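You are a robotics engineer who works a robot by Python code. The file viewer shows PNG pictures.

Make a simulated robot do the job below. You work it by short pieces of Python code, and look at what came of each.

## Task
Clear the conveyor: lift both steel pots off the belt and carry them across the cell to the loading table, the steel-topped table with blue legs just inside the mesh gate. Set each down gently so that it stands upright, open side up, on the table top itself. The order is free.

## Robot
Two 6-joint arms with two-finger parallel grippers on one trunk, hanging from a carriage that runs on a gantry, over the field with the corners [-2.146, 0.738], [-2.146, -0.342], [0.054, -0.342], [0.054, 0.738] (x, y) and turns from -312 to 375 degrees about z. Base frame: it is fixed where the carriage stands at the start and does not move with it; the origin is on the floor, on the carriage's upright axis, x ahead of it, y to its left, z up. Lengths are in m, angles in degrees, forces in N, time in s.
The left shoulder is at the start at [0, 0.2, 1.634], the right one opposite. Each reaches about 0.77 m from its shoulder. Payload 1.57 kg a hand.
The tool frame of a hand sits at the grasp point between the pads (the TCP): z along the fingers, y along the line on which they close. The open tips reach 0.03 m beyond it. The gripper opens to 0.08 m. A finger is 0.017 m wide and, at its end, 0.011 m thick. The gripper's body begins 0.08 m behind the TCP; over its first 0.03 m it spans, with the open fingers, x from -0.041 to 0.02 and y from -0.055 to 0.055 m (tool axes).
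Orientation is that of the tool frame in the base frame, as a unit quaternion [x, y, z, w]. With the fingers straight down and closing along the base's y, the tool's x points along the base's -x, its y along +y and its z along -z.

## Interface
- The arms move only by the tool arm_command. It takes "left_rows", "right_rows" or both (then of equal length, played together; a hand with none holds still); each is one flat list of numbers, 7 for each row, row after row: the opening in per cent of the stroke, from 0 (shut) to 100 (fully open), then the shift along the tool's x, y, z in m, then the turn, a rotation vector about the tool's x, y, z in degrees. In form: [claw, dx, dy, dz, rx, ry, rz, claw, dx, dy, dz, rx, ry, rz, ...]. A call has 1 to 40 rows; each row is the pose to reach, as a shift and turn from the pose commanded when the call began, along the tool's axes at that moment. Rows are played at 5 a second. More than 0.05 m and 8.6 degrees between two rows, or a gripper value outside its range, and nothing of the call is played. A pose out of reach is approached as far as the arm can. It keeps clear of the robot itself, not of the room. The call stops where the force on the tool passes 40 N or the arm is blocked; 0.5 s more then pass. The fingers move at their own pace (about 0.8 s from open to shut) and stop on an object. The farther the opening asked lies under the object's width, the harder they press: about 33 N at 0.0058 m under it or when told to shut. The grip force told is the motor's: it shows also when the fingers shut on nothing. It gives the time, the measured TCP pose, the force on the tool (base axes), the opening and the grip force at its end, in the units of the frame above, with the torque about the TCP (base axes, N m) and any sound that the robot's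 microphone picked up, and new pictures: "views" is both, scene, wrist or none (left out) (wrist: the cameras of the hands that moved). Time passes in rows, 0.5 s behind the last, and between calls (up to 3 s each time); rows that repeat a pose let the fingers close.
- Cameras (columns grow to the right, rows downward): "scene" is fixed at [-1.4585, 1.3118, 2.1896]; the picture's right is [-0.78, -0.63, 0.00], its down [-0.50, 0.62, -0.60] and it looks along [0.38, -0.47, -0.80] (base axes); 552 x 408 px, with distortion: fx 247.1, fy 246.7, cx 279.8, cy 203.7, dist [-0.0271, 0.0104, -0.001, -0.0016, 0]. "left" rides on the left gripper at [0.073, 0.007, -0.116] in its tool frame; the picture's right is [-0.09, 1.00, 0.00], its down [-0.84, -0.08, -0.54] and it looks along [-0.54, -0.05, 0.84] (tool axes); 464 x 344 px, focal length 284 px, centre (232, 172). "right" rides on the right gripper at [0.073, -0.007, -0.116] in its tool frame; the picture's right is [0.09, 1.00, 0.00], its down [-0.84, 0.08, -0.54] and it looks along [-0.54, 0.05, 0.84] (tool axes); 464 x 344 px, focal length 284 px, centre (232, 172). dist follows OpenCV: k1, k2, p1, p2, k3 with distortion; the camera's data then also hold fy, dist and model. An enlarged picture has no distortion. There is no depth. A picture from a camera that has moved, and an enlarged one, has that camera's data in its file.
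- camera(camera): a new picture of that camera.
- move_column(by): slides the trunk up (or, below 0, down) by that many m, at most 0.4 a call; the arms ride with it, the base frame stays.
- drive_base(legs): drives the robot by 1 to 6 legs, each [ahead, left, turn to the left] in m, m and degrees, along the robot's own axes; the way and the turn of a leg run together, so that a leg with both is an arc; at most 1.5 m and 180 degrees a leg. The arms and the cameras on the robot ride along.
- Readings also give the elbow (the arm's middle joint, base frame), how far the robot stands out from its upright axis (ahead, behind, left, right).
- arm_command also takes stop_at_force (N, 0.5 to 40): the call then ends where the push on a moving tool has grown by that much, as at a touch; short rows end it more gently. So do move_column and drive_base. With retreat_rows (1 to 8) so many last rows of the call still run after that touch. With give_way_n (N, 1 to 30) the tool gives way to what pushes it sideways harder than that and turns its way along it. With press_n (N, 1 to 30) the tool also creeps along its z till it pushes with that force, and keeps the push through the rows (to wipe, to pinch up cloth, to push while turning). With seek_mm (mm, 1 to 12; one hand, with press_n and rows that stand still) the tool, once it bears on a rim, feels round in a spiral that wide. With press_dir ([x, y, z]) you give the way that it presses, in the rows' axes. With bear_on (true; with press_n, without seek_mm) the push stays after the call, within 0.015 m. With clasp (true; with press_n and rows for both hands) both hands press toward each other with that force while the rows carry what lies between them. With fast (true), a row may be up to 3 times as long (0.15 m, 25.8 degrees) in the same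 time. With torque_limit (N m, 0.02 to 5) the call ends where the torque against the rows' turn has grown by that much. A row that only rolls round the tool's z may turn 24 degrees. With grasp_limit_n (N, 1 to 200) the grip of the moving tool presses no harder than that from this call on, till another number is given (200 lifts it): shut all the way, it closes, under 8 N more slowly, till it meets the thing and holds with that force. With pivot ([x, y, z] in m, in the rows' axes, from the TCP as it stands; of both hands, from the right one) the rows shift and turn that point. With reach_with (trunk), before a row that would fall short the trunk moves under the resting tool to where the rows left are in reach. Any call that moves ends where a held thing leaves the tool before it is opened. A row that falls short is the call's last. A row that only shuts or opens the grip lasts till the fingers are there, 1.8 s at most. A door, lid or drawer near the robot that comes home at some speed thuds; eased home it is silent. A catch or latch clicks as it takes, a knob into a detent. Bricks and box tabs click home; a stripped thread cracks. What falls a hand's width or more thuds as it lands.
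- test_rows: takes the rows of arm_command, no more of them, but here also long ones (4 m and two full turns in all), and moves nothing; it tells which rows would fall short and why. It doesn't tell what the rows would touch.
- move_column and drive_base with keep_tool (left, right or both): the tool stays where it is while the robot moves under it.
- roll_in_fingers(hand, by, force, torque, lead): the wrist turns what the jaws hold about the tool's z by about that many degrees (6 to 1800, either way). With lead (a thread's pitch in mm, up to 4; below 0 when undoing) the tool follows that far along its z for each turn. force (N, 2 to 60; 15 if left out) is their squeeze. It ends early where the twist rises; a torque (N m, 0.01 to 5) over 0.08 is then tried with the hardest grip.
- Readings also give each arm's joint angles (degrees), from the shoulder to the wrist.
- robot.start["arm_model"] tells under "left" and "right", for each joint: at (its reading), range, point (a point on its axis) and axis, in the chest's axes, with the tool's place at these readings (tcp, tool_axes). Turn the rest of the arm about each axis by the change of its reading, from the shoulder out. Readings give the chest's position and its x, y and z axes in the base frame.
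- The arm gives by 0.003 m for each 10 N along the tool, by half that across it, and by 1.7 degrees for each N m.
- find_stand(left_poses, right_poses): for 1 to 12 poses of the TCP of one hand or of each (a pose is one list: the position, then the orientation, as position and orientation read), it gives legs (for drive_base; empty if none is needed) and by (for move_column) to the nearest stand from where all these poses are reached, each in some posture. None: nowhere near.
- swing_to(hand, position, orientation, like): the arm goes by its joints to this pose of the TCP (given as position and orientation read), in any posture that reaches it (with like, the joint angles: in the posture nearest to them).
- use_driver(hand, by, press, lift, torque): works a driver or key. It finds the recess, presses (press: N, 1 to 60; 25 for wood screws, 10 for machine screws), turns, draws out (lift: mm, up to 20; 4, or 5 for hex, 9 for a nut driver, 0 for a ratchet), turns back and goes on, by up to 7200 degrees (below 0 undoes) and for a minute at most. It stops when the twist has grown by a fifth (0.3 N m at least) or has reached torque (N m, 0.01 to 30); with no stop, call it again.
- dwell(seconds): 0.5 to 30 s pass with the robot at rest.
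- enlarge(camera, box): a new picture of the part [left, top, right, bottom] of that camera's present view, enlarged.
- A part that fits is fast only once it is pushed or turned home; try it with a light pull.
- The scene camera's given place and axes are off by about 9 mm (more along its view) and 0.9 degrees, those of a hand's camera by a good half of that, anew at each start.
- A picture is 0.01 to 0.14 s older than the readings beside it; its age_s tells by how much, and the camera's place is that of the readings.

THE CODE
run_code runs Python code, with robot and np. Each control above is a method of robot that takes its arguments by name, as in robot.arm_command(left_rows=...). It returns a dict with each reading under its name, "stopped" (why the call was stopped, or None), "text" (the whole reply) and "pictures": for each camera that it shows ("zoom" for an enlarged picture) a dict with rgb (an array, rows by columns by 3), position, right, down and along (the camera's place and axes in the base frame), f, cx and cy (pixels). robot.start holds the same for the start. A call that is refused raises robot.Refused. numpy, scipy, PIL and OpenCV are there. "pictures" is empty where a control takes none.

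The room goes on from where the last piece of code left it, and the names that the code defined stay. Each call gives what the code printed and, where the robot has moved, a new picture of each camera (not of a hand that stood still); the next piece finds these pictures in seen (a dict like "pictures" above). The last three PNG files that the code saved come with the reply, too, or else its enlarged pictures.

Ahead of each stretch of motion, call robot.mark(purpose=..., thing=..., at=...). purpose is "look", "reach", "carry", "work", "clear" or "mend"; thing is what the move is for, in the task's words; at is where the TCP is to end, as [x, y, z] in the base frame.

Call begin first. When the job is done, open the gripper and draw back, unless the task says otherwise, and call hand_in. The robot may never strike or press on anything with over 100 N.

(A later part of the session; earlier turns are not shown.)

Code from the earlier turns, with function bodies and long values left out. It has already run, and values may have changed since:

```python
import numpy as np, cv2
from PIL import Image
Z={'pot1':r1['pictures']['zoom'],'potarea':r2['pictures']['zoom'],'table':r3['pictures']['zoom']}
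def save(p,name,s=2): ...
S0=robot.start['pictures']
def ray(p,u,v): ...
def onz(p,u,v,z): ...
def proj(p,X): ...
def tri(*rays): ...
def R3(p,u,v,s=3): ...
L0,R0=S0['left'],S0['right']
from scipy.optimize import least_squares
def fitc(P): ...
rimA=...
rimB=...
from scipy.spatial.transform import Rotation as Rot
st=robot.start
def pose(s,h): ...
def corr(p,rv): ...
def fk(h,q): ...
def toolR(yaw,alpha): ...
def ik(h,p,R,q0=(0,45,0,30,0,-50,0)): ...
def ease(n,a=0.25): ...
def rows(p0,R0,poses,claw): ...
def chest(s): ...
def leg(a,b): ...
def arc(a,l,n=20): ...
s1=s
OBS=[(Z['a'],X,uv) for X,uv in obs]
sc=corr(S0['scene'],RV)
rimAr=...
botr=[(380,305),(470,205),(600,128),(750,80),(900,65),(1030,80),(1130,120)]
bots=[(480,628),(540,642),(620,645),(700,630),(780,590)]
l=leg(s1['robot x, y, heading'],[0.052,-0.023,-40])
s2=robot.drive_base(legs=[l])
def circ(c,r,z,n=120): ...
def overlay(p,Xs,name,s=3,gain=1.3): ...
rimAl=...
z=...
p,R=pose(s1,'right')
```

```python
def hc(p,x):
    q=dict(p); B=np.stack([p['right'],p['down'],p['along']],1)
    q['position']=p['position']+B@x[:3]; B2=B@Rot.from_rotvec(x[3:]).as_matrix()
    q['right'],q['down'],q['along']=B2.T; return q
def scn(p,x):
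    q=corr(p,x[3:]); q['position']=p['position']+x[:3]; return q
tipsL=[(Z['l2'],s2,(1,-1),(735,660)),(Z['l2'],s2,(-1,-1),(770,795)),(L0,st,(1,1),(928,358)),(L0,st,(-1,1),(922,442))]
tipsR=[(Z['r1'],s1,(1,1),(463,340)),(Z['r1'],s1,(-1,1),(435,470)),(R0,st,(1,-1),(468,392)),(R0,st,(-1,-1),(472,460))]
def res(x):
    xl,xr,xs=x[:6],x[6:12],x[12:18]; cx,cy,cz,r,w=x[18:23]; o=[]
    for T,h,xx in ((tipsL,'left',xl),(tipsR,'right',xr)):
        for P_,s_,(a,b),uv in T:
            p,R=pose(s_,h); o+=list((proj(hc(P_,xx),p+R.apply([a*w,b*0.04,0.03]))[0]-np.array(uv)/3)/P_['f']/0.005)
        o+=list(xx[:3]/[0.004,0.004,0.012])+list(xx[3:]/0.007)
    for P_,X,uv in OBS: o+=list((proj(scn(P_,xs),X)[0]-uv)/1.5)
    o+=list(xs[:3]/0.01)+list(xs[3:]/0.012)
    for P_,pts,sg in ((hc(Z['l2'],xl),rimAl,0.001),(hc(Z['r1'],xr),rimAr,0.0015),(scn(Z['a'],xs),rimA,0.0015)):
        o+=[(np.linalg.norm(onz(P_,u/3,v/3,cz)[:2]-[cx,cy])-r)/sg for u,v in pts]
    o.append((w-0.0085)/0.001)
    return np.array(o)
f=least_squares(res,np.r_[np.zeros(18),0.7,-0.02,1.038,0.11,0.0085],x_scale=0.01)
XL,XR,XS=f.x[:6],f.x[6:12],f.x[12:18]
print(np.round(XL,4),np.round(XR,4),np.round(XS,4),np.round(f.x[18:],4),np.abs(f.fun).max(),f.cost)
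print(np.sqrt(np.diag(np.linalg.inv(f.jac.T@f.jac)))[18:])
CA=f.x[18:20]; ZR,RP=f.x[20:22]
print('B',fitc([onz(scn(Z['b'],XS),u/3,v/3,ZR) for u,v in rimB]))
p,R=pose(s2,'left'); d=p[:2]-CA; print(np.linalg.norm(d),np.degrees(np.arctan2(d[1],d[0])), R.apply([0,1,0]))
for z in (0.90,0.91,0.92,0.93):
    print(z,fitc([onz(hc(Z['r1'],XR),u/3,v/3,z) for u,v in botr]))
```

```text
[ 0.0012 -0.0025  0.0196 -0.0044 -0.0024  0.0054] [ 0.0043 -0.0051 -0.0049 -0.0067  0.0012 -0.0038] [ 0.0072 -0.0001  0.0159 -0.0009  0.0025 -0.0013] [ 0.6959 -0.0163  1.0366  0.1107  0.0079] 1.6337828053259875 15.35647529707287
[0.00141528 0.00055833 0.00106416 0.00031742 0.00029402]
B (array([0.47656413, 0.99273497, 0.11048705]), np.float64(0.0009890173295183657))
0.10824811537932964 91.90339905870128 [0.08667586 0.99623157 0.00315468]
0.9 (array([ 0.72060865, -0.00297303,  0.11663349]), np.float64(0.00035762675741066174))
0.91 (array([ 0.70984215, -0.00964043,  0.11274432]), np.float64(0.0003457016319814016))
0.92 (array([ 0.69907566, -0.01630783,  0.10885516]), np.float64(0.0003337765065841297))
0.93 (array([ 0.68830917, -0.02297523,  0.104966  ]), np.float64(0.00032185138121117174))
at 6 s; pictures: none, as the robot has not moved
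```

```python
robot.mark(purpose='reach',thing='steel pot at the end of the belt',at=[0.692,0.094,0.992])
s3=robot.move_column(by=-0.123); print(s3['text'])
p0,R0_=pose(s3,'left')
ang=np.radians(91.9); p1=np.array([CA[0]+0.110*np.cos(ang),CA[1]+0.110*np.sin(ang),p0[2]]); R1=toolR(0.9,20.5)
def interp(p0,R0,p1,R1,ts):
    rv=(R0.inv()*R1).as_rotvec(); return [(p0+(p1-p0)*t,R0*Rot.from_rotvec(rv*t)) for t in ts]
rw=rows(p0,R0_,interp(p0,R0_,p1,R1,[0.35,0.75,1,1,1,1,1,1]),[90,70,48,28,12,0,0,0])
print(np.round(rw[-7:],4)); print(robot.test_rows(left_rows=rw)['text'])
```

```text
time: 7.9
left_position: [0.6916, 0.0911, 0.9922]
left_orientation: [0.044, 0.984, -0.007, 0.174]
left_force: [0.5, 0.9, 0.3]
left_ft_torque: [0.03, 0.01, 0.0]
left_width: 0.08
left_gripper_force: 0.1
left_joint angles: [35.1, 40.6, 0.0, 32.2, 0.1, -52.7, -0.5]
left_elbow: [0.4036, 0.112, 1.3011]
right_position: [0.319, -0.5054, 0.9923]
right_orientation: [0.334, 0.927, -0.059, 0.162]
right_force: [-0.3, 0.2, -0.3]
right_ft_torque: [-0.03, -0.01, 0.0]
right_width: 0.08
right_gripper_force: 0.0
right_joint angles: [0.0, 40.6, 0.0, 32.2, 0.0, -53.1, -0.2]
right_elbow: [0.0955, -0.3162, 1.3073]
trunk travel left (down, up): [-0.511, 0.125]
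robot x, y, heading: [0.0533, -0.0244, -39.8]
stands out: [0.532, 0.094, 0.547, 0.263]
chest position: [0.0515, -0.0209, 1.5129]
chest axes: [[0.7691, -0.6391, 0.0], [0.6391, 0.7691, 0.0], [0.0, 0.0, 1.0]]
[ 0.0000e+00 -4.0000e-04  2.6000e-03  1.0000e-04 -1.9986e+00 -4.4310e-01
 -5.6634e+00]
every row is in reach
at 8 s; pictures: scene, right, left
```

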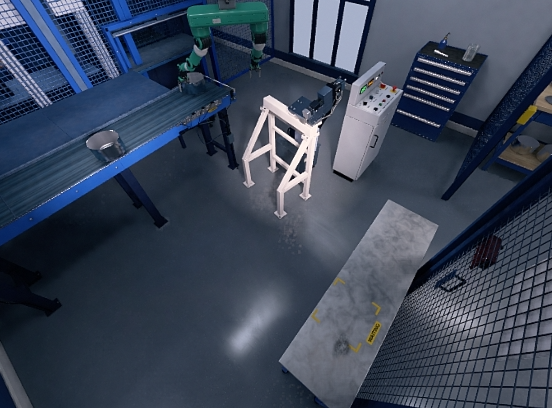

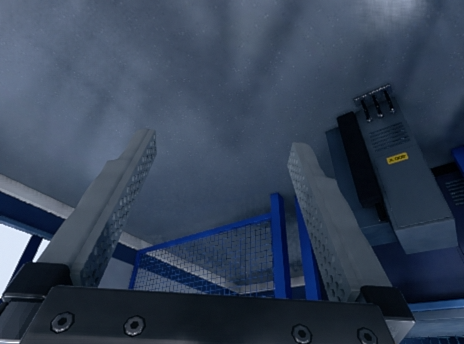

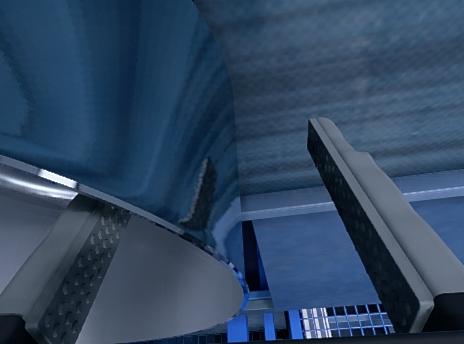

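```python
S3=dict(seen)
robot.mark(purpose='reach',thing='steel pot at the end of the belt',at=[float(v) for v in p1])
s4=robot.arm_command(left_rows=rw); print(s4['text'])
```

```text
time: 10.4
left_position: [0.6944, 0.0929, 0.992]
left_orientation: [-0.008, 0.984, 0.002, 0.18]
left_force: [1.0, -1.4, 1.0]
left_mean force: [0.06, -1.16, 0.34]
left_ft_torque: [0.4, 0.6, 0.1]
left_width: 0.0065
left_gripper_force: 33.4
left_joint angles: [34.3, 40.2, 0.0, 32.8, -2.9, -52.5, 7.8]
left_elbow: [0.3989, 0.1107, 1.3025]
right_position: [0.3193, -0.5056, 0.9924]
right_orientation: [0.334, 0.927, -0.059, 0.162]
right_force: [-0.4, 0.4, -0.7]
right_mean force: [0.13, -0.32, -0.03]
right_ft_torque: [-0.01, 0.05, 0.0]
right_width: 0.08
right_gripper_force: 0.1
right_joint angles: [0.0, 40.7, 0.0, 32.2, 0.0, -53.1, -0.2]
right_elbow: [0.0955, -0.3162, 1.3073]
left joints allow a turn about the tool's z of: [180.0, -160.0]
trunk travel left (down, up): [-0.511, 0.125]
robot x, y, heading: [0.0533, -0.0244, -39.8]
stands out: [0.532, 0.094, 0.522, 0.263]
chest position: [0.0516, -0.021, 1.5129]
chest axes: [[0.7691, -0.6391, 0.0001], [0.6391, 0.7691, 0.0], [-0.0001, 0.0001, 1.0]]
at 10 s; pictures: scene, left
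```

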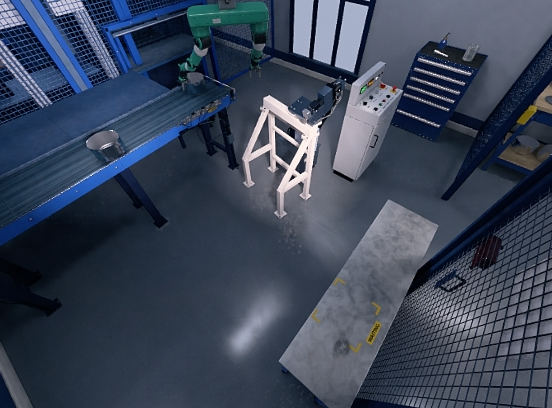

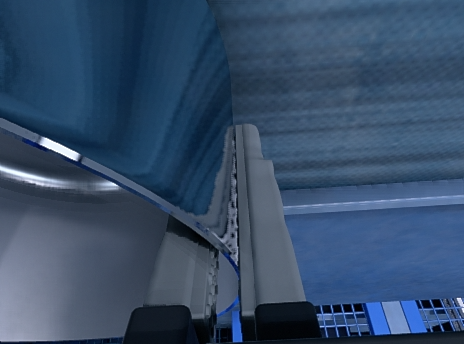

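```python
S4=dict(seen)
robot.mark(purpose='carry',thing='steel pot from the end of the belt',at=[0.694,0.093,1.115])
s5=robot.move_column(by=0.035); print(s5['text'])
z=robot.enlarge(camera='scene',box=[160,50,230,110]); Z['s5']=z['pictures']['zoom']
overlay(scn(Z['s5'],XS),[circ(CA,RP,ZR+0.035,60)],'s5.png',s=2,gain=1.6)
```

```text
time: 11.7
left_position: [0.6909, 0.0931, 1.0268]
left_orientation: [-0.004, 0.983, 0.013, 0.182]
left_force: [0.0, -0.1, -11.7]
left_ft_torque: [1.11, -0.24, 0.05]
left_width: 0.0085
left_gripper_force: 32.6
left_joint angles: [33.8, 38.8, 0.0, 35.9, -4.5, -54.0, 8.4]
left_elbow: [0.3929, 0.1092, 1.3308]
right_position: [0.3188, -0.5033, 1.0264]
right_orientation: [0.334, 0.927, -0.06, 0.161]
right_force: [0.5, 0.8, -0.3]
right_ft_torque: [0.01, -0.02, 0.0]
right_width: 0.08
right_gripper_force: 0.0
right_joint angles: [0.0, 40.3, 0.0, 33.3, 0.0, -53.8, -0.2]
right_elbow: [0.0935, -0.3178, 1.3367]
trunk travel left (down, up): [-0.546, 0.09]
robot x, y, heading: [0.0533, -0.0244, -39.8]
stands out: [0.532, 0.094, 0.52, 0.263]
chest position: [0.0508, -0.0211, 1.5458]
chest axes: [[0.7691, -0.6391, -0.0006], [0.6391, 0.7691, -0.0006], [0.0008, 0.0001, 1.0]]
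at 12 s; pictures: scene, right, left, s5.png
```

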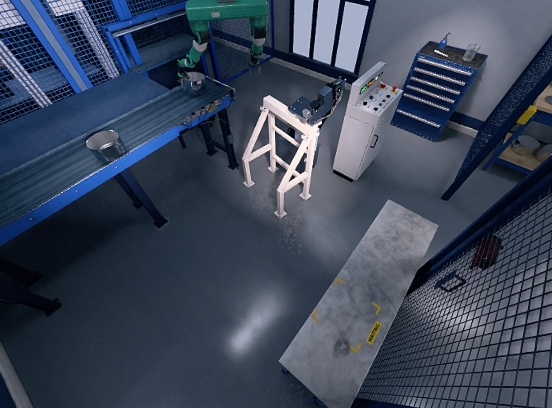

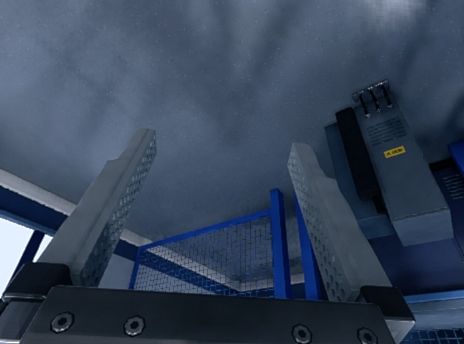

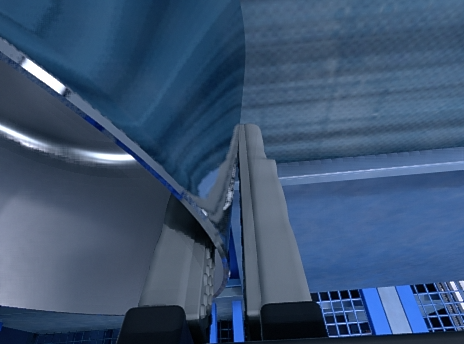

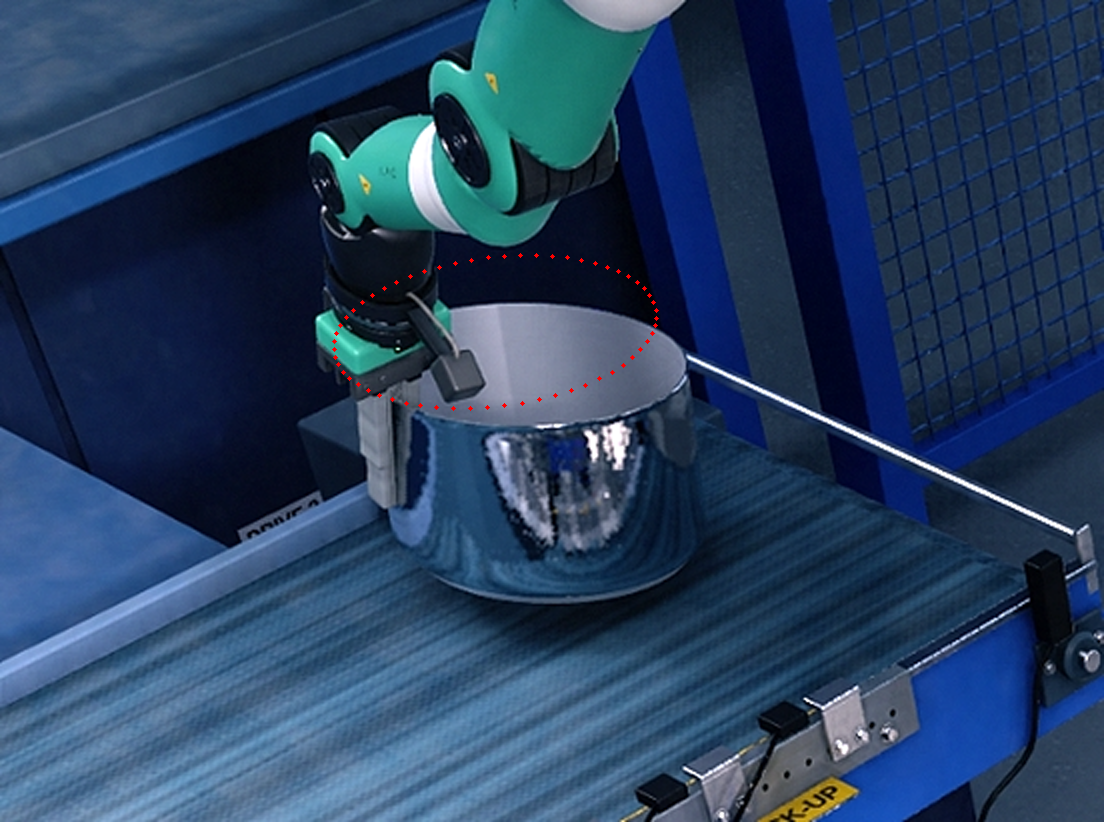

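```python
S5=dict(seen)
save(S5['left'],'l5.png',3); save(Z['s5'],'s5.png',3); save(S4['left'],'l4.png',3)
```

```text
at 12 s; pictures: l5.png, s5.png, l4.png
```

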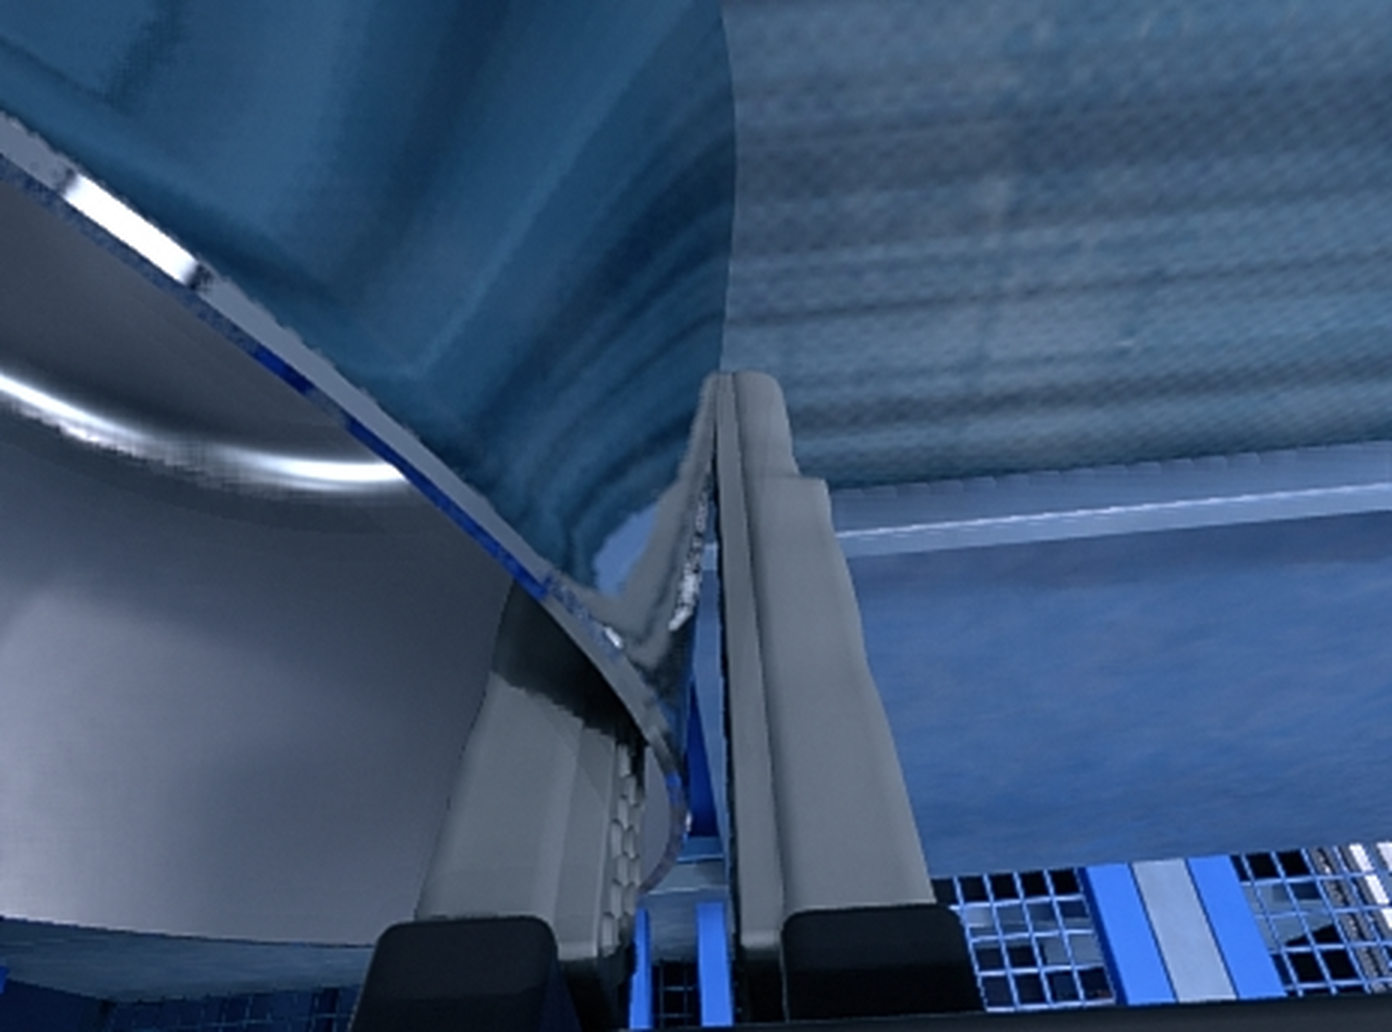

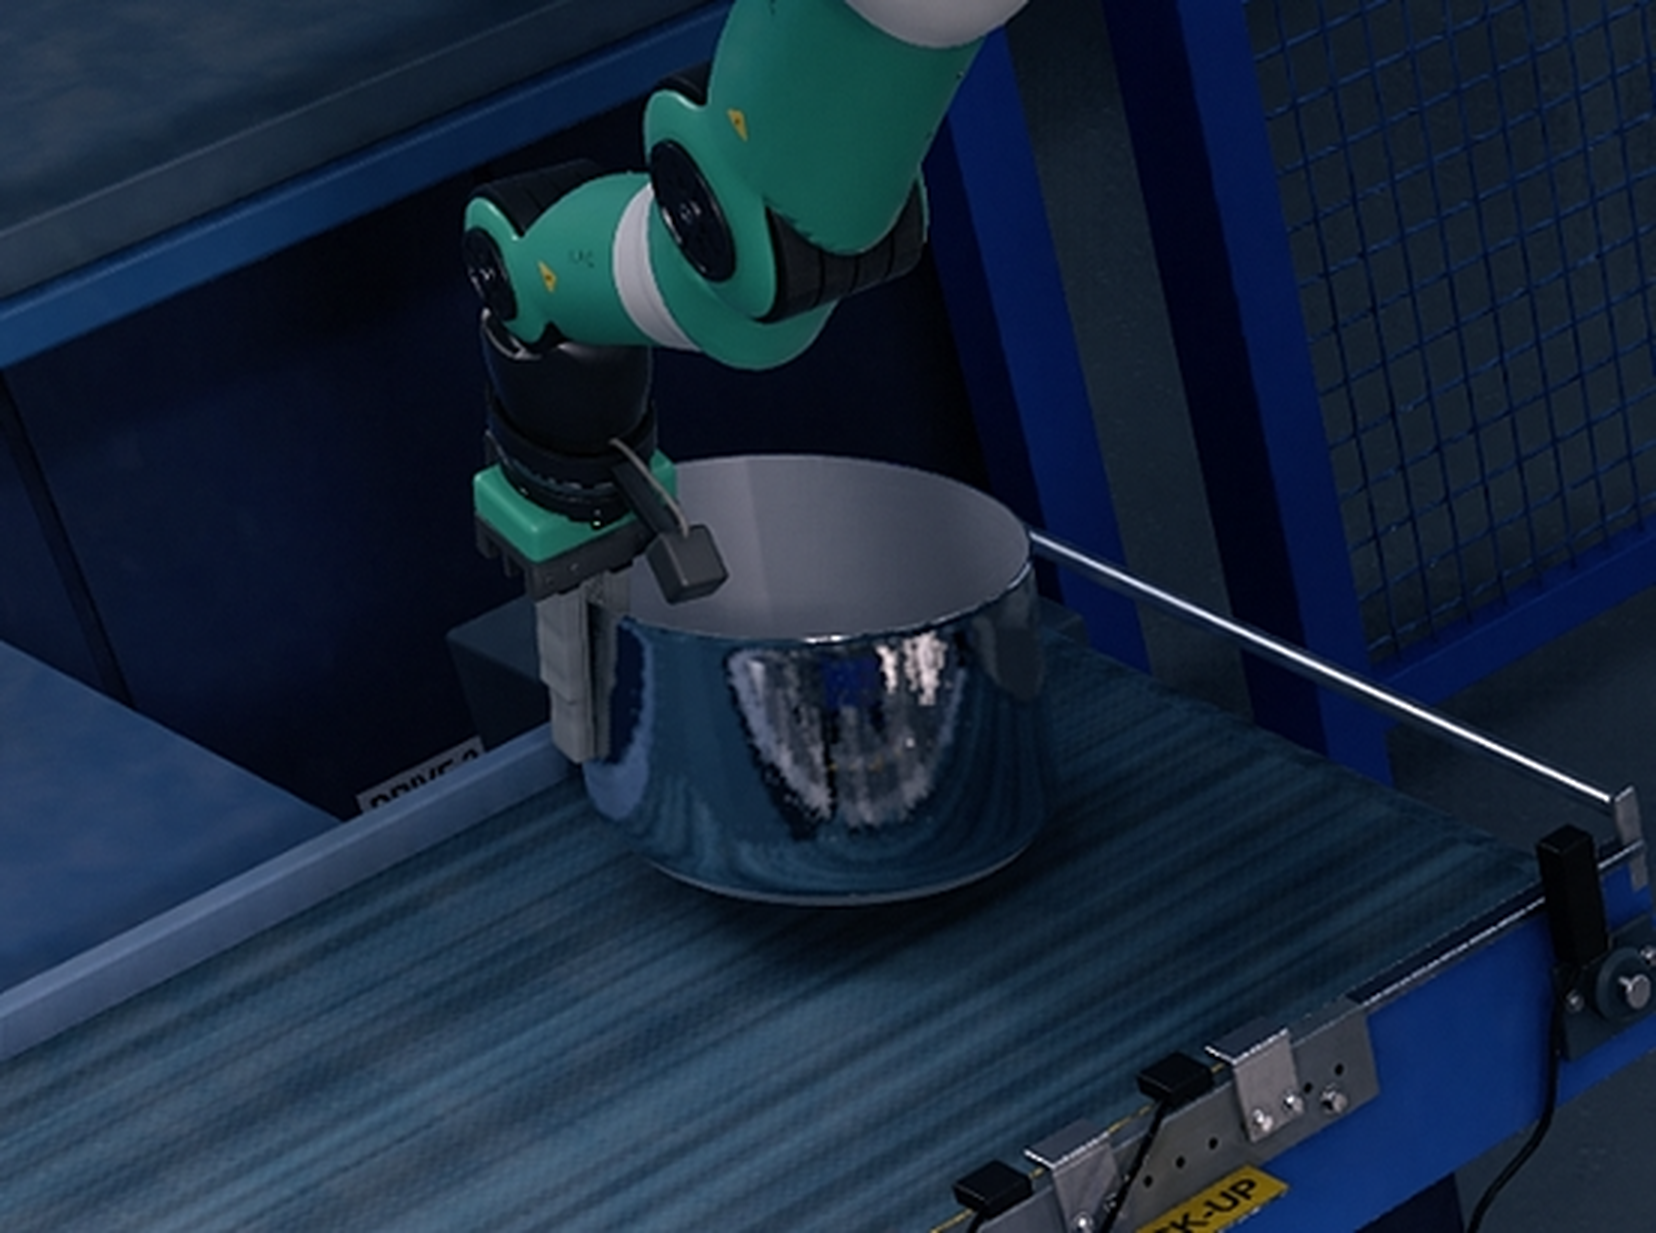

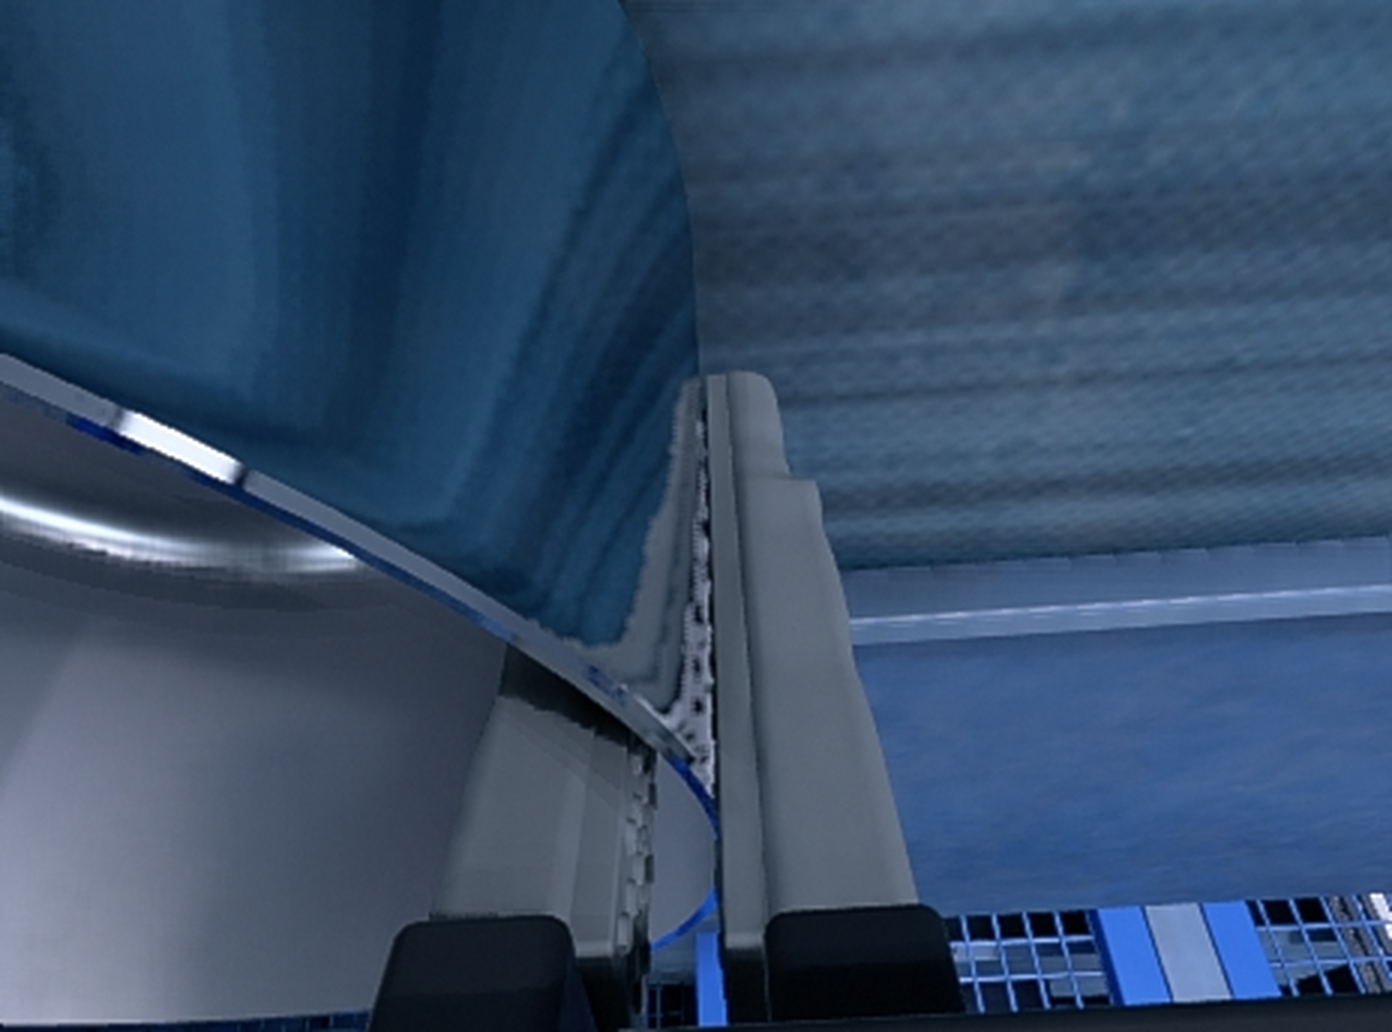

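```python
def fitpot(views,c0):
    def f(x):
        c=x[:3]; n=np.array([x[3],x[4],1.]); n/=np.linalg.norm(n); o=[]
        for P_,pts,sg in views:
            for u,v in pts:
                oo,d=ray(P_,u/3,v/3); t=((c-oo)@n)/(d@n); X=oo+t*d
                rad=(X-c)/np.linalg.norm(X-c); tan=np.cross(n,rad); nn=np.cross(tan,d); nn/=np.linalg.norm(nn)
                o.append((np.linalg.norm(X-c)-RP)*abs(rad@nn)/sg)
        return np.array(o)
    s_=least_squares(f,[*c0,0,0],x_scale=0.01); n=np.array([*s_.x[3:],1]); n/=np.linalg.norm(n)
    return s_.x[:3],n,np.abs(s_.fun).max()
def lowest(c,n,H=0.125,rb=0.095):
    d=np.array([0,0,-1.]); d=d-(d@n)*n; d/=np.linalg.norm(d); return c-n*H+rb*d
r5s=[(690,460),(780,455),(880,465),(970,492),(1025,530),(1028,565),(990,602),(920,628),(830,638),(730,636),(640,620)]
r5l=[(0,130),(130,228),(300,365),(450,495),(545,585),(620,675),(672,770),(678,830),(650,880),(370,945),(180,935),(0,917)]
c,n,e=fitpot([(scn(Z['s5'],XS),r5s,0.001),(hc(S5['left'],XL),r5l,0.001)],[0.696,-0.02,1.05])
print(c,n,np.degrees(np.arccos(n[2])),e,lowest(c,n))
r4l=[(0,368),(180,448),(350,535),(500,625),(600,690),(680,765),(718,850),(700,915),(655,945),(370,1015),(100,1025)]
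c4,n4,e=fitpot([(hc(S4['left'],XL),r4l,0.001)],[0.696,-0.02,1.04]); print(c4,n4,np.degrees(np.arccos(n4[2])),e)
for s_,c_,n_ in ((s4,c4,n4),(s5,c,n)):
    p,R=pose(s_,'left'); print(R.inv().apply(c_-p),R.inv().apply(n_))
# belt height: bottom edge of the pot at rest
bl=[(480,213),(560,208),(680,212),(800,225),(900,250),(980,285)]
for z in (0.905,0.91,0.915,0.92):
    print(z,[round(np.linalg.norm(onz(hc(Z['c'],XL),u/3,v/3,z)[:2]-CA),3) for u,v in bl],[round(np.linalg.norm(onz(scn(Z['a'],XS),u/3,v/3,z)[:2]-CA),3) for u,v in bots])
```

```text
[ 0.67355023 -0.01749306  1.05398817] [-0.00493047 -0.13629434  0.99065612] 7.838627930814488 1.8105009279024578 [ 0.67076423 -0.09450708  0.91719972]
[ 0.69715319 -0.01577923  1.03285607] [-0.02824201 -0.00758271  0.99957235] 1.6756958440571563 0.2958447295926832
[-0.01540664 -0.10866665 -0.03797591] [-0.32734082 -0.00606225 -0.94488689]
[ 0.00681089 -0.10967795 -0.0345745 ] [-0.34968368 -0.11229536 -0.93011348]
0.905 [np.float64(0.081), np.float64(0.08), np.float64(0.077), np.float64(0.076), np.float64(0.077), np.float64(0.088)] [np.float64(0.095), np.float64(0.09), np.float64(0.089), np.float64(0.089), np.float64(0.092)]
0.91 [np.float64(0.097), np.float64(0.097), np.float64(0.095), np.float64(0.093), np.float64(0.089), np.float64(0.09)] [np.float64(0.1), np.float64(0.097), np.float64(0.098), np.float64(0.098), np.float64(0.098)]
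0.915 [np.float64(0.113), np.float64(0.115), np.float64(0.113), np.float64(0.109), np.float64(0.103), np.float64(0.097)] [np.float64(0.105), np.float64(0.105), np.float64(0.107), np.float64(0.108), np.float64(0.105)]
0.92 [np.float64(0.13), np.float64(0.132), np.float64(0.13), np.float64(0.127), np.float64(0.118), np.float64(0.107)] [np.float64(0.111), np.float64(0.113), np.float64(0.116), np.float64(0.117), np.float64(0.112)]
at 12 s; pictures: none, as the robot has not moved
```

```python
s6=robot.move_column(by=0.088)
for k in ('left_position','left_force','left_ft_torque','left_width','left_gripper_force','right_position','right_orientation','robot x, y, heading','chest position','trunk travel left (down, up)'): print(k,s6[k])
P6=robot.camera(camera='left')['pictures']['left']; save(P6,'l6.png',3)
CB=np.array([0.4766,0.9927])
b0=s6['robot x, y, heading']
def torob(b,X): return Rot.from_euler('z',-b[2],degrees=True).apply([X[0]-b[0],X[1]-b[1],0])[:2]
def toworld(b,X): return np.array(b[:2])+Rot.from_euler('z',b[2],degrees=True).apply([X[0],X[1],0])[:2]
Ar=torob(b0,[0.674,-0.015]); Hr=torob(b0,s6['right_position']); print(Ar,Hr)
th=43.5; Bc=Hr+[-0.008,0.110]; bB=[*(CB-toworld([0,0,th],Bc)),th]; print(bB)
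w=[-0.06,0.12,28]
l1,l2=leg(b0,w),leg(w,bB); path=np.vstack([arc(b0,l1),arc(w,l2)])
print(l1,l2,path[:,0].max(), min(np.linalg.norm(toworld(b,Ar)-CB) for b in path)-0.22)
print(np.round([toworld(b,Ar) for b in path[::4]],2).tolist()); print(np.round([toworld(b,Hr) for b in path[::4]],2).tolist())
```

```text
left_position [0.6911, 0.0929, 1.1143]
left_force [0.0, -0.1, -10.7]
left_ft_torque [1.12, -0.22, -0.03]
left_width 0.0085
left_gripper_force 33.4
right_position [0.3186, -0.5032, 1.1142]
right_orientation [0.334, 0.927, -0.06, 0.161]
robot x, y, heading [0.0533, -0.0244, -39.8]
chest position [0.0521, -0.0208, 1.6332]
trunk travel left (down, up) [-0.634, 0.002]
[0.47085655 0.40453796] [ 0.51031014 -0.19803305]
[np.float64(0.05163914474293091), np.float64(0.7107894313947989), 43.5]
[-0.13530011530891972, 0.1400161144687115, 67.8] [0.43710361492913885, 0.41551007428961484, 15.5] 0.05229711966550708 0.09277718029695001
[[0.67, 0.03], [0.63, 0.21], [0.55, 0.38], [0.44, 0.52], [0.29, 0.64], [0.17, 0.73], [0.17, 0.86], [0.16, 0.98], [0.15, 1.11], [0.13, 1.24]]
[[0.35, -0.48], [0.44, -0.36], [0.5, -0.22], [0.52, -0.07], [0.51, 0.08], [0.49, 0.22], [0.52, 0.37], [0.54, 0.51], [0.55, 0.66], [0.56, 0.81]]
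at 13 s; pictures: scene, right, left, l6.png
```

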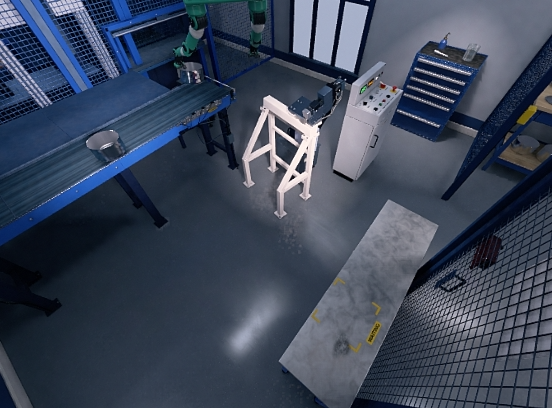

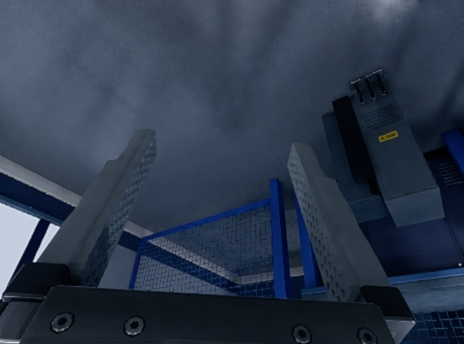

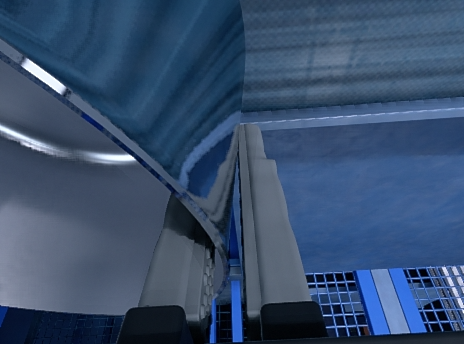

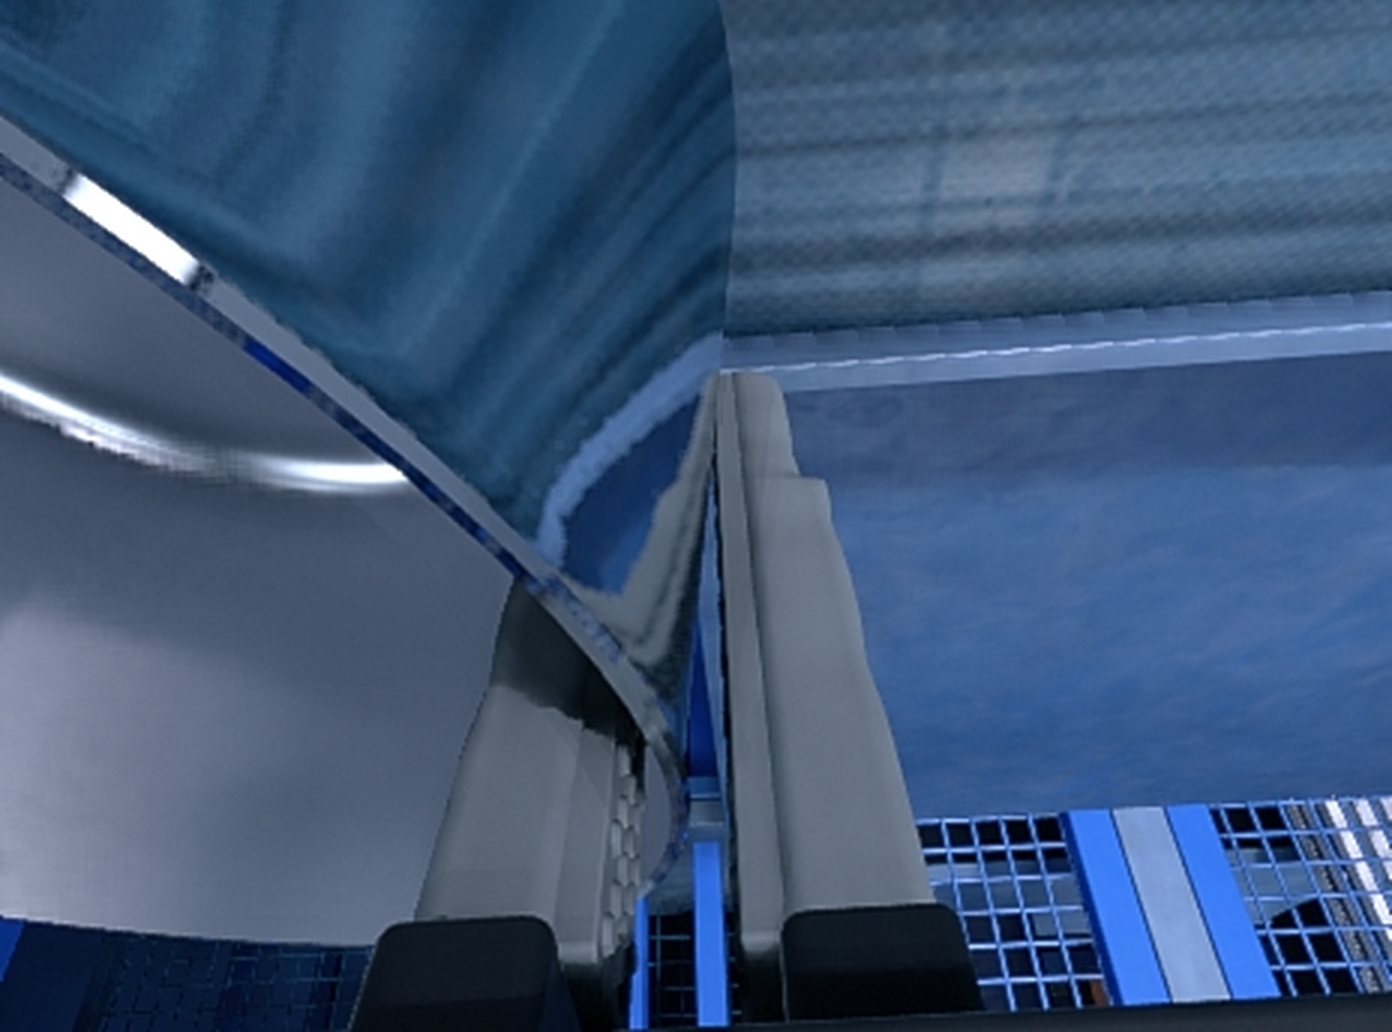

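```python
th=43.0; bB=[*(CB-toworld([0,0,th],Bc)),th]
w=[-0.07,0.12,33]
l1,l2=leg(b0,w),leg(w,bB); path=np.vstack([arc(b0,l1),arc(w,l2)])
print(bB,l1,l2,path[:,0].max(), min(np.linalg.norm(toworld(b,Ar)-CB) for b in path)-0.22)
at=[*map(float,toworld(bB,Hr)),1.114]
robot.mark(purpose='reach',thing='second steel pot on the belt',at=at)
s7=robot.drive_base(legs=[l1,l2]); print(s7['text'])
z=robot.enlarge(camera='right',box=[184,0,464,208]); Z['r7']=z['pictures']['zoom']
overlay(hc(Z['r7'],XR),[circ(CB,RP,ZR)],'r7.png')
```

```text
[np.float64(0.0491952233658462), np.float64(0.7145086016742492), 43.0] [-0.14093787870738284, 0.1464904669234011, 72.8] [0.4605274575876834, 0.3955971804764245, 10.0] 0.05225304563658016 0.13283265186081225
time: 20.1
left_position: [0.0295, 1.3687, 1.115]
left_orientation: [-0.65, 0.739, 0.117, 0.134]
left_force: [-0.2, 0.9, -11.1]
left_ft_torque: [0.41, 1.06, 0.05]
left_width: 0.0085
left_gripper_force: 32.9
left_joint angles: [34.6, 39.5, 0.0, 35.0, -2.5, -54.2, 7.2]
left_elbow: [-0.0323, 1.0773, 1.4213]
right_position: [0.5657, 0.9119, 1.1154]
right_orientation: [-0.353, 0.92, 0.06, 0.161]
right_force: [0.4, 0.4, -1.3]
right_ft_torque: [0.0, -0.02, -0.01]
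right_width: 0.08
right_gripper_force: 0.2
right_joint angles: [0.1, 40.1, 0.0, 34.1, 0.0, -54.4, -0.2]
right_elbow: [0.3479, 0.7195, 1.4229]
trunk travel left (down, up): [-0.633, 0.003]
robot x, y, heading: [0.0516, 0.7203, 41.9]
stands out: [0.532, 0.094, 0.523, 0.263]
chest position: [0.0515, 0.7189, 1.632]
chest axes: [[0.7438, 0.6684, -0.0006], [-0.6684, 0.7438, -0.0005], [0.0001, 0.0007, 1.0]]
at 20 s; pictures: scene, right, left, r7.png
```

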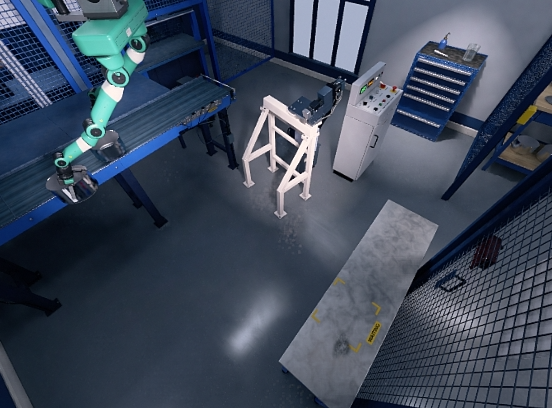

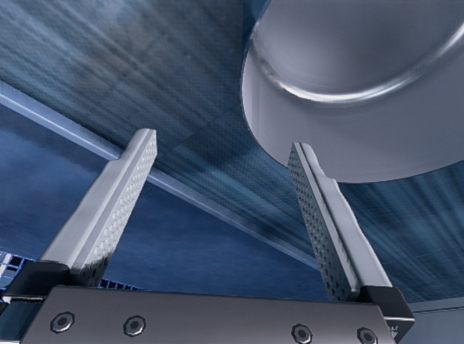

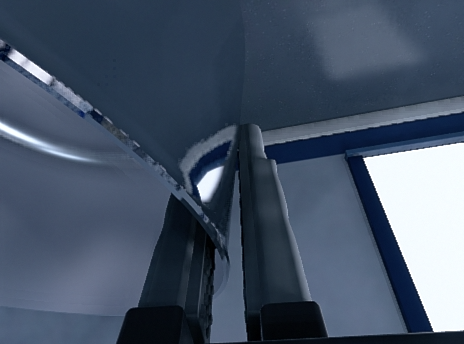

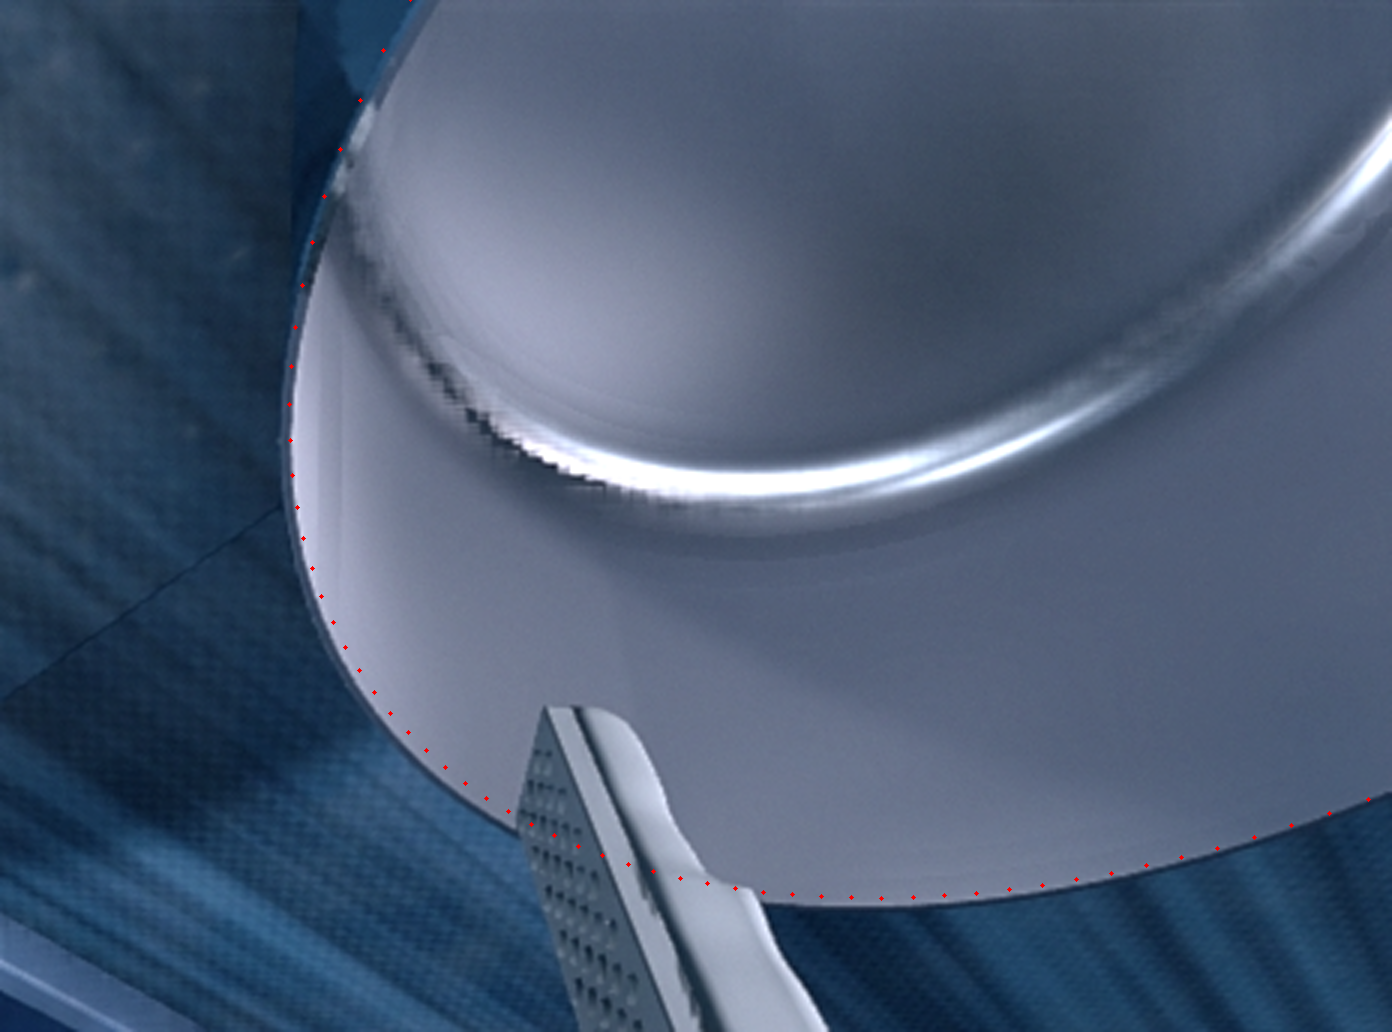

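```python
S7=dict(seen)
rimBr=[(425,0),(375,95),(338,185),(308,270),(289,370),(286,470),(298,560),(330,645),(385,725),(450,785),(512,828),(770,903),(880,908),(1000,900),(1150,870),(1300,826),(1390,795)]
for z in (1.032,1.0366,1.04): print(z,fitc([onz(hc(Z['r7'],XR),u/3,v/3,z) for u,v in rimBr]))
CB2=fitc([onz(hc(Z['r7'],XR),u/3,v/3,ZR) for u,v in rimBr])[0][:2]
p,R=pose(s7,'right'); d=p[:2]-CB2; print(np.linalg.norm(d),np.degrees(np.arctan2(d[1],d[0]))+90, np.degrees(np.arctan2(*R.apply([0,1,0])[[1,0]]))-90)
pl,Rl=pose(s7,'left'); cA_t=pose(s5,'left')[1].inv().apply(c-pose(s5,'left')[0]); nA_t=pose(s5,'left')[1].inv().apply(n)
print('pot A',pl+Rl.apply(cA_t),Rl.apply(nA_t))
print('belt edge',[np.round(onz(scn(S0['scene'],XS),u/3,v/3,0.915),3) for u,v in [(0,688),(175,592),(350,490),(540,375)]])
```

```text
1.032 (array([0.48014461, 0.99931486, 0.11297644]), np.float64(0.0006020668946563196))
1.0366 (array([0.48018538, 0.99475667, 0.10986637]), np.float64(0.0005854929012182458))
1.04 (array([0.48021552, 0.99138758, 0.10756762]), np.float64(0.0005732425582703066))
0.11907485061970509 45.90268336592051 41.95057229615239
pot A [0.13587669 1.33635074 1.14514234] [ 0.1103695  -0.01224812  0.99381515]
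belt edge [array([0.35 , 1.785, 0.915]), array([0.334, 1.451, 0.915]), array([0.33 , 1.032, 0.915]), array([0.342, 0.441, 0.915])]
at 20 s; pictures: none, as the robot has not moved
```

```python
CB2=np.array([0.480,0.9955])
u=(p[:2]-CB2)/np.linalg.norm(p[:2]-CB2)
robot.mark(purpose='reach',thing='second steel pot on the belt',at=[*map(float,CB2+0.110*u),0.988])
s8=robot.move_column(by=-0.127); print(s8['text'])
p0,R0_=pose(s8,'right'); u=(p0[:2]-CB2)/np.linalg.norm(p0[:2]-CB2)
p1=np.array([*(CB2+0.1097*u),p0[2]])
rw=rows(p0,R0_,interp(p0,R0_,p1,R0_,[0.4,0.8,1,1,1,1,1,1]),[90,70,48,28,12,0,0,0])
print(np.round(rw[-7:],4)); print(robot.test_rows(right_rows=rw)['text'])
```

```text
time: 22.3
left_position: [0.0282, 1.3679, 0.9877]
left_orientation: [-0.65, 0.739, 0.117, 0.134]
left_force: [0.6, 0.8, -12.0]
left_ft_torque: [0.38, 1.03, -0.02]
left_width: 0.0085
left_gripper_force: 32.7
left_joint angles: [34.7, 39.0, 0.0, 36.1, -2.5, -54.8, 7.0]
left_elbow: [-0.0337, 1.0765, 1.2933]
right_position: [0.5681, 0.9129, 0.9889]
right_orientation: [-0.353, 0.92, 0.06, 0.161]
right_force: [-0.3, -0.2, 0.8]
right_ft_torque: [0.03, 0.02, 0.0]
right_width: 0.08
right_gripper_force: 0.1
right_joint angles: [0.1, 40.4, 0.0, 33.4, 0.1, -53.9, -0.3]
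right_elbow: [0.349, 0.7176, 1.2962]
trunk travel left (down, up): [-0.506, 0.13]
robot x, y, heading: [0.0516, 0.7206, 41.9]
stands out: [0.532, 0.094, 0.523, 0.263]
chest position: [0.0505, 0.7182, 1.5084]
chest axes: [[0.7438, 0.6684, -0.0006], [-0.6684, 0.7438, -0.0005], [0.0001, 0.0008, 1.0]]
[ 0.      0.0009  0.011  -0.0004  0.     -0.      0.    ]
every row is in reach
at 22 s; pictures: scene, right, left
```

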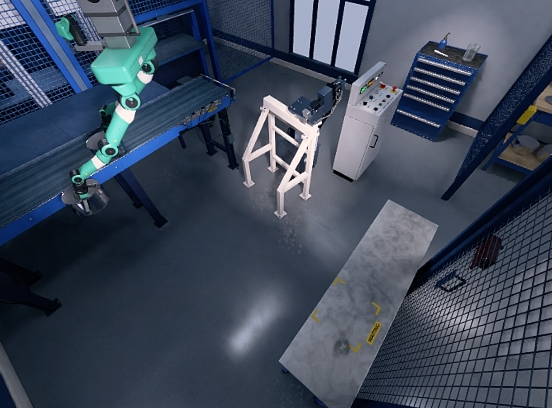

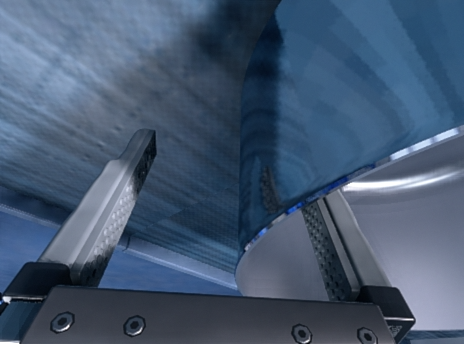

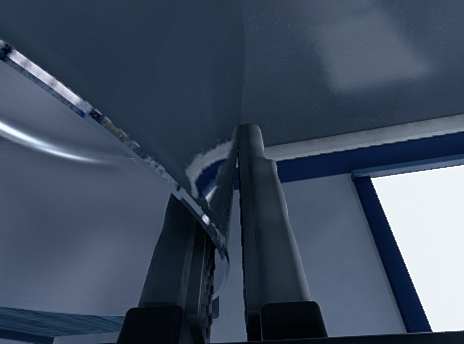

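```python
s9=robot.arm_command(right_rows=rw)
K=('stopped','left_position','left_force','left_ft_torque','left_width','left_gripper_force','right_position','right_orientation','right_force','right_ft_torque','right_width','right_gripper_force','robot x, y, heading','chest position','trunk travel left (down, up)')
def show(s):
    print(' | '.join(f'{k}: {s[k]}' for k in K))
show(s9)
if s9['stopped'] is None and 0.003<s9['right_width']<0.011 and s9['right_gripper_force']>28:
    robot.mark(purpose='carry',thing='second steel pot',at=[*s9['right_position'][:2],1.115])
    s10=robot.move_column(by=0.127); print(s10['text'])
```

```text
stopped: None | left_position: [0.0275, 1.3677, 0.9882] | left_force: [-0.2, -0.1, -11.4] | left_ft_torque: [0.4, 1.12, 0.0] | left_width: 0.0085 | left_gripper_force: 33.0 | right_position: [0.5586, 0.9211, 0.9884] | right_orientation: [-0.359, 0.917, 0.067, 0.157] | right_force: [-4.0, -3.0, 0.3] | right_ft_torque: [0.36, 0.2, 0.47] | right_width: 0.0059 | right_gripper_force: 32.9 | robot x, y, heading: [0.0516, 0.7206, 41.9] | chest position: [0.0501, 0.7181, 1.5084] | trunk travel left (down, up): [-0.506, 0.13]
time: 27.0
left_position: [0.0274, 1.3669, 1.1139]
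left_orientation: [-0.65, 0.739, 0.117, 0.132]
left_force: [-0.5, -0.8, -11.6]
left_ft_torque: [0.4, 1.05, 0.02]
left_width: 0.0085
left_gripper_force: 33.2
left_joint angles: [34.6, 39.2, 0.0, 35.4, -2.5, -54.3, 7.1]
left_elbow: [-0.0322, 1.0784, 1.4188]
right_position: [0.5588, 0.9185, 1.1165]
right_orientation: [-0.356, 0.918, 0.058, 0.163]
right_force: [-1.1, 0.2, -11.5]
right_ft_torque: [-0.69, -0.9, 0.03]
right_width: 0.0067
right_gripper_force: 33.3
right_joint angles: [-1.3, 39.3, 0.0, 35.7, -0.9, -54.9, 1.3]
right_elbow: [0.3436, 0.7198, 1.4224]
trunk travel left (down, up): [-0.633, 0.003]
robot x, y, heading: [0.0516, 0.7206, 41.9]
stands out: [0.53, 0.094, 0.522, 0.264]
chest position: [0.0501, 0.7176, 1.6348]
chest axes: [[0.7438, 0.6685, -0.0012], [-0.6685, 0.7438, -0.0004], [0.0007, 0.0011, 1.0]]
at 27 s; pictures: scene, right, left
```

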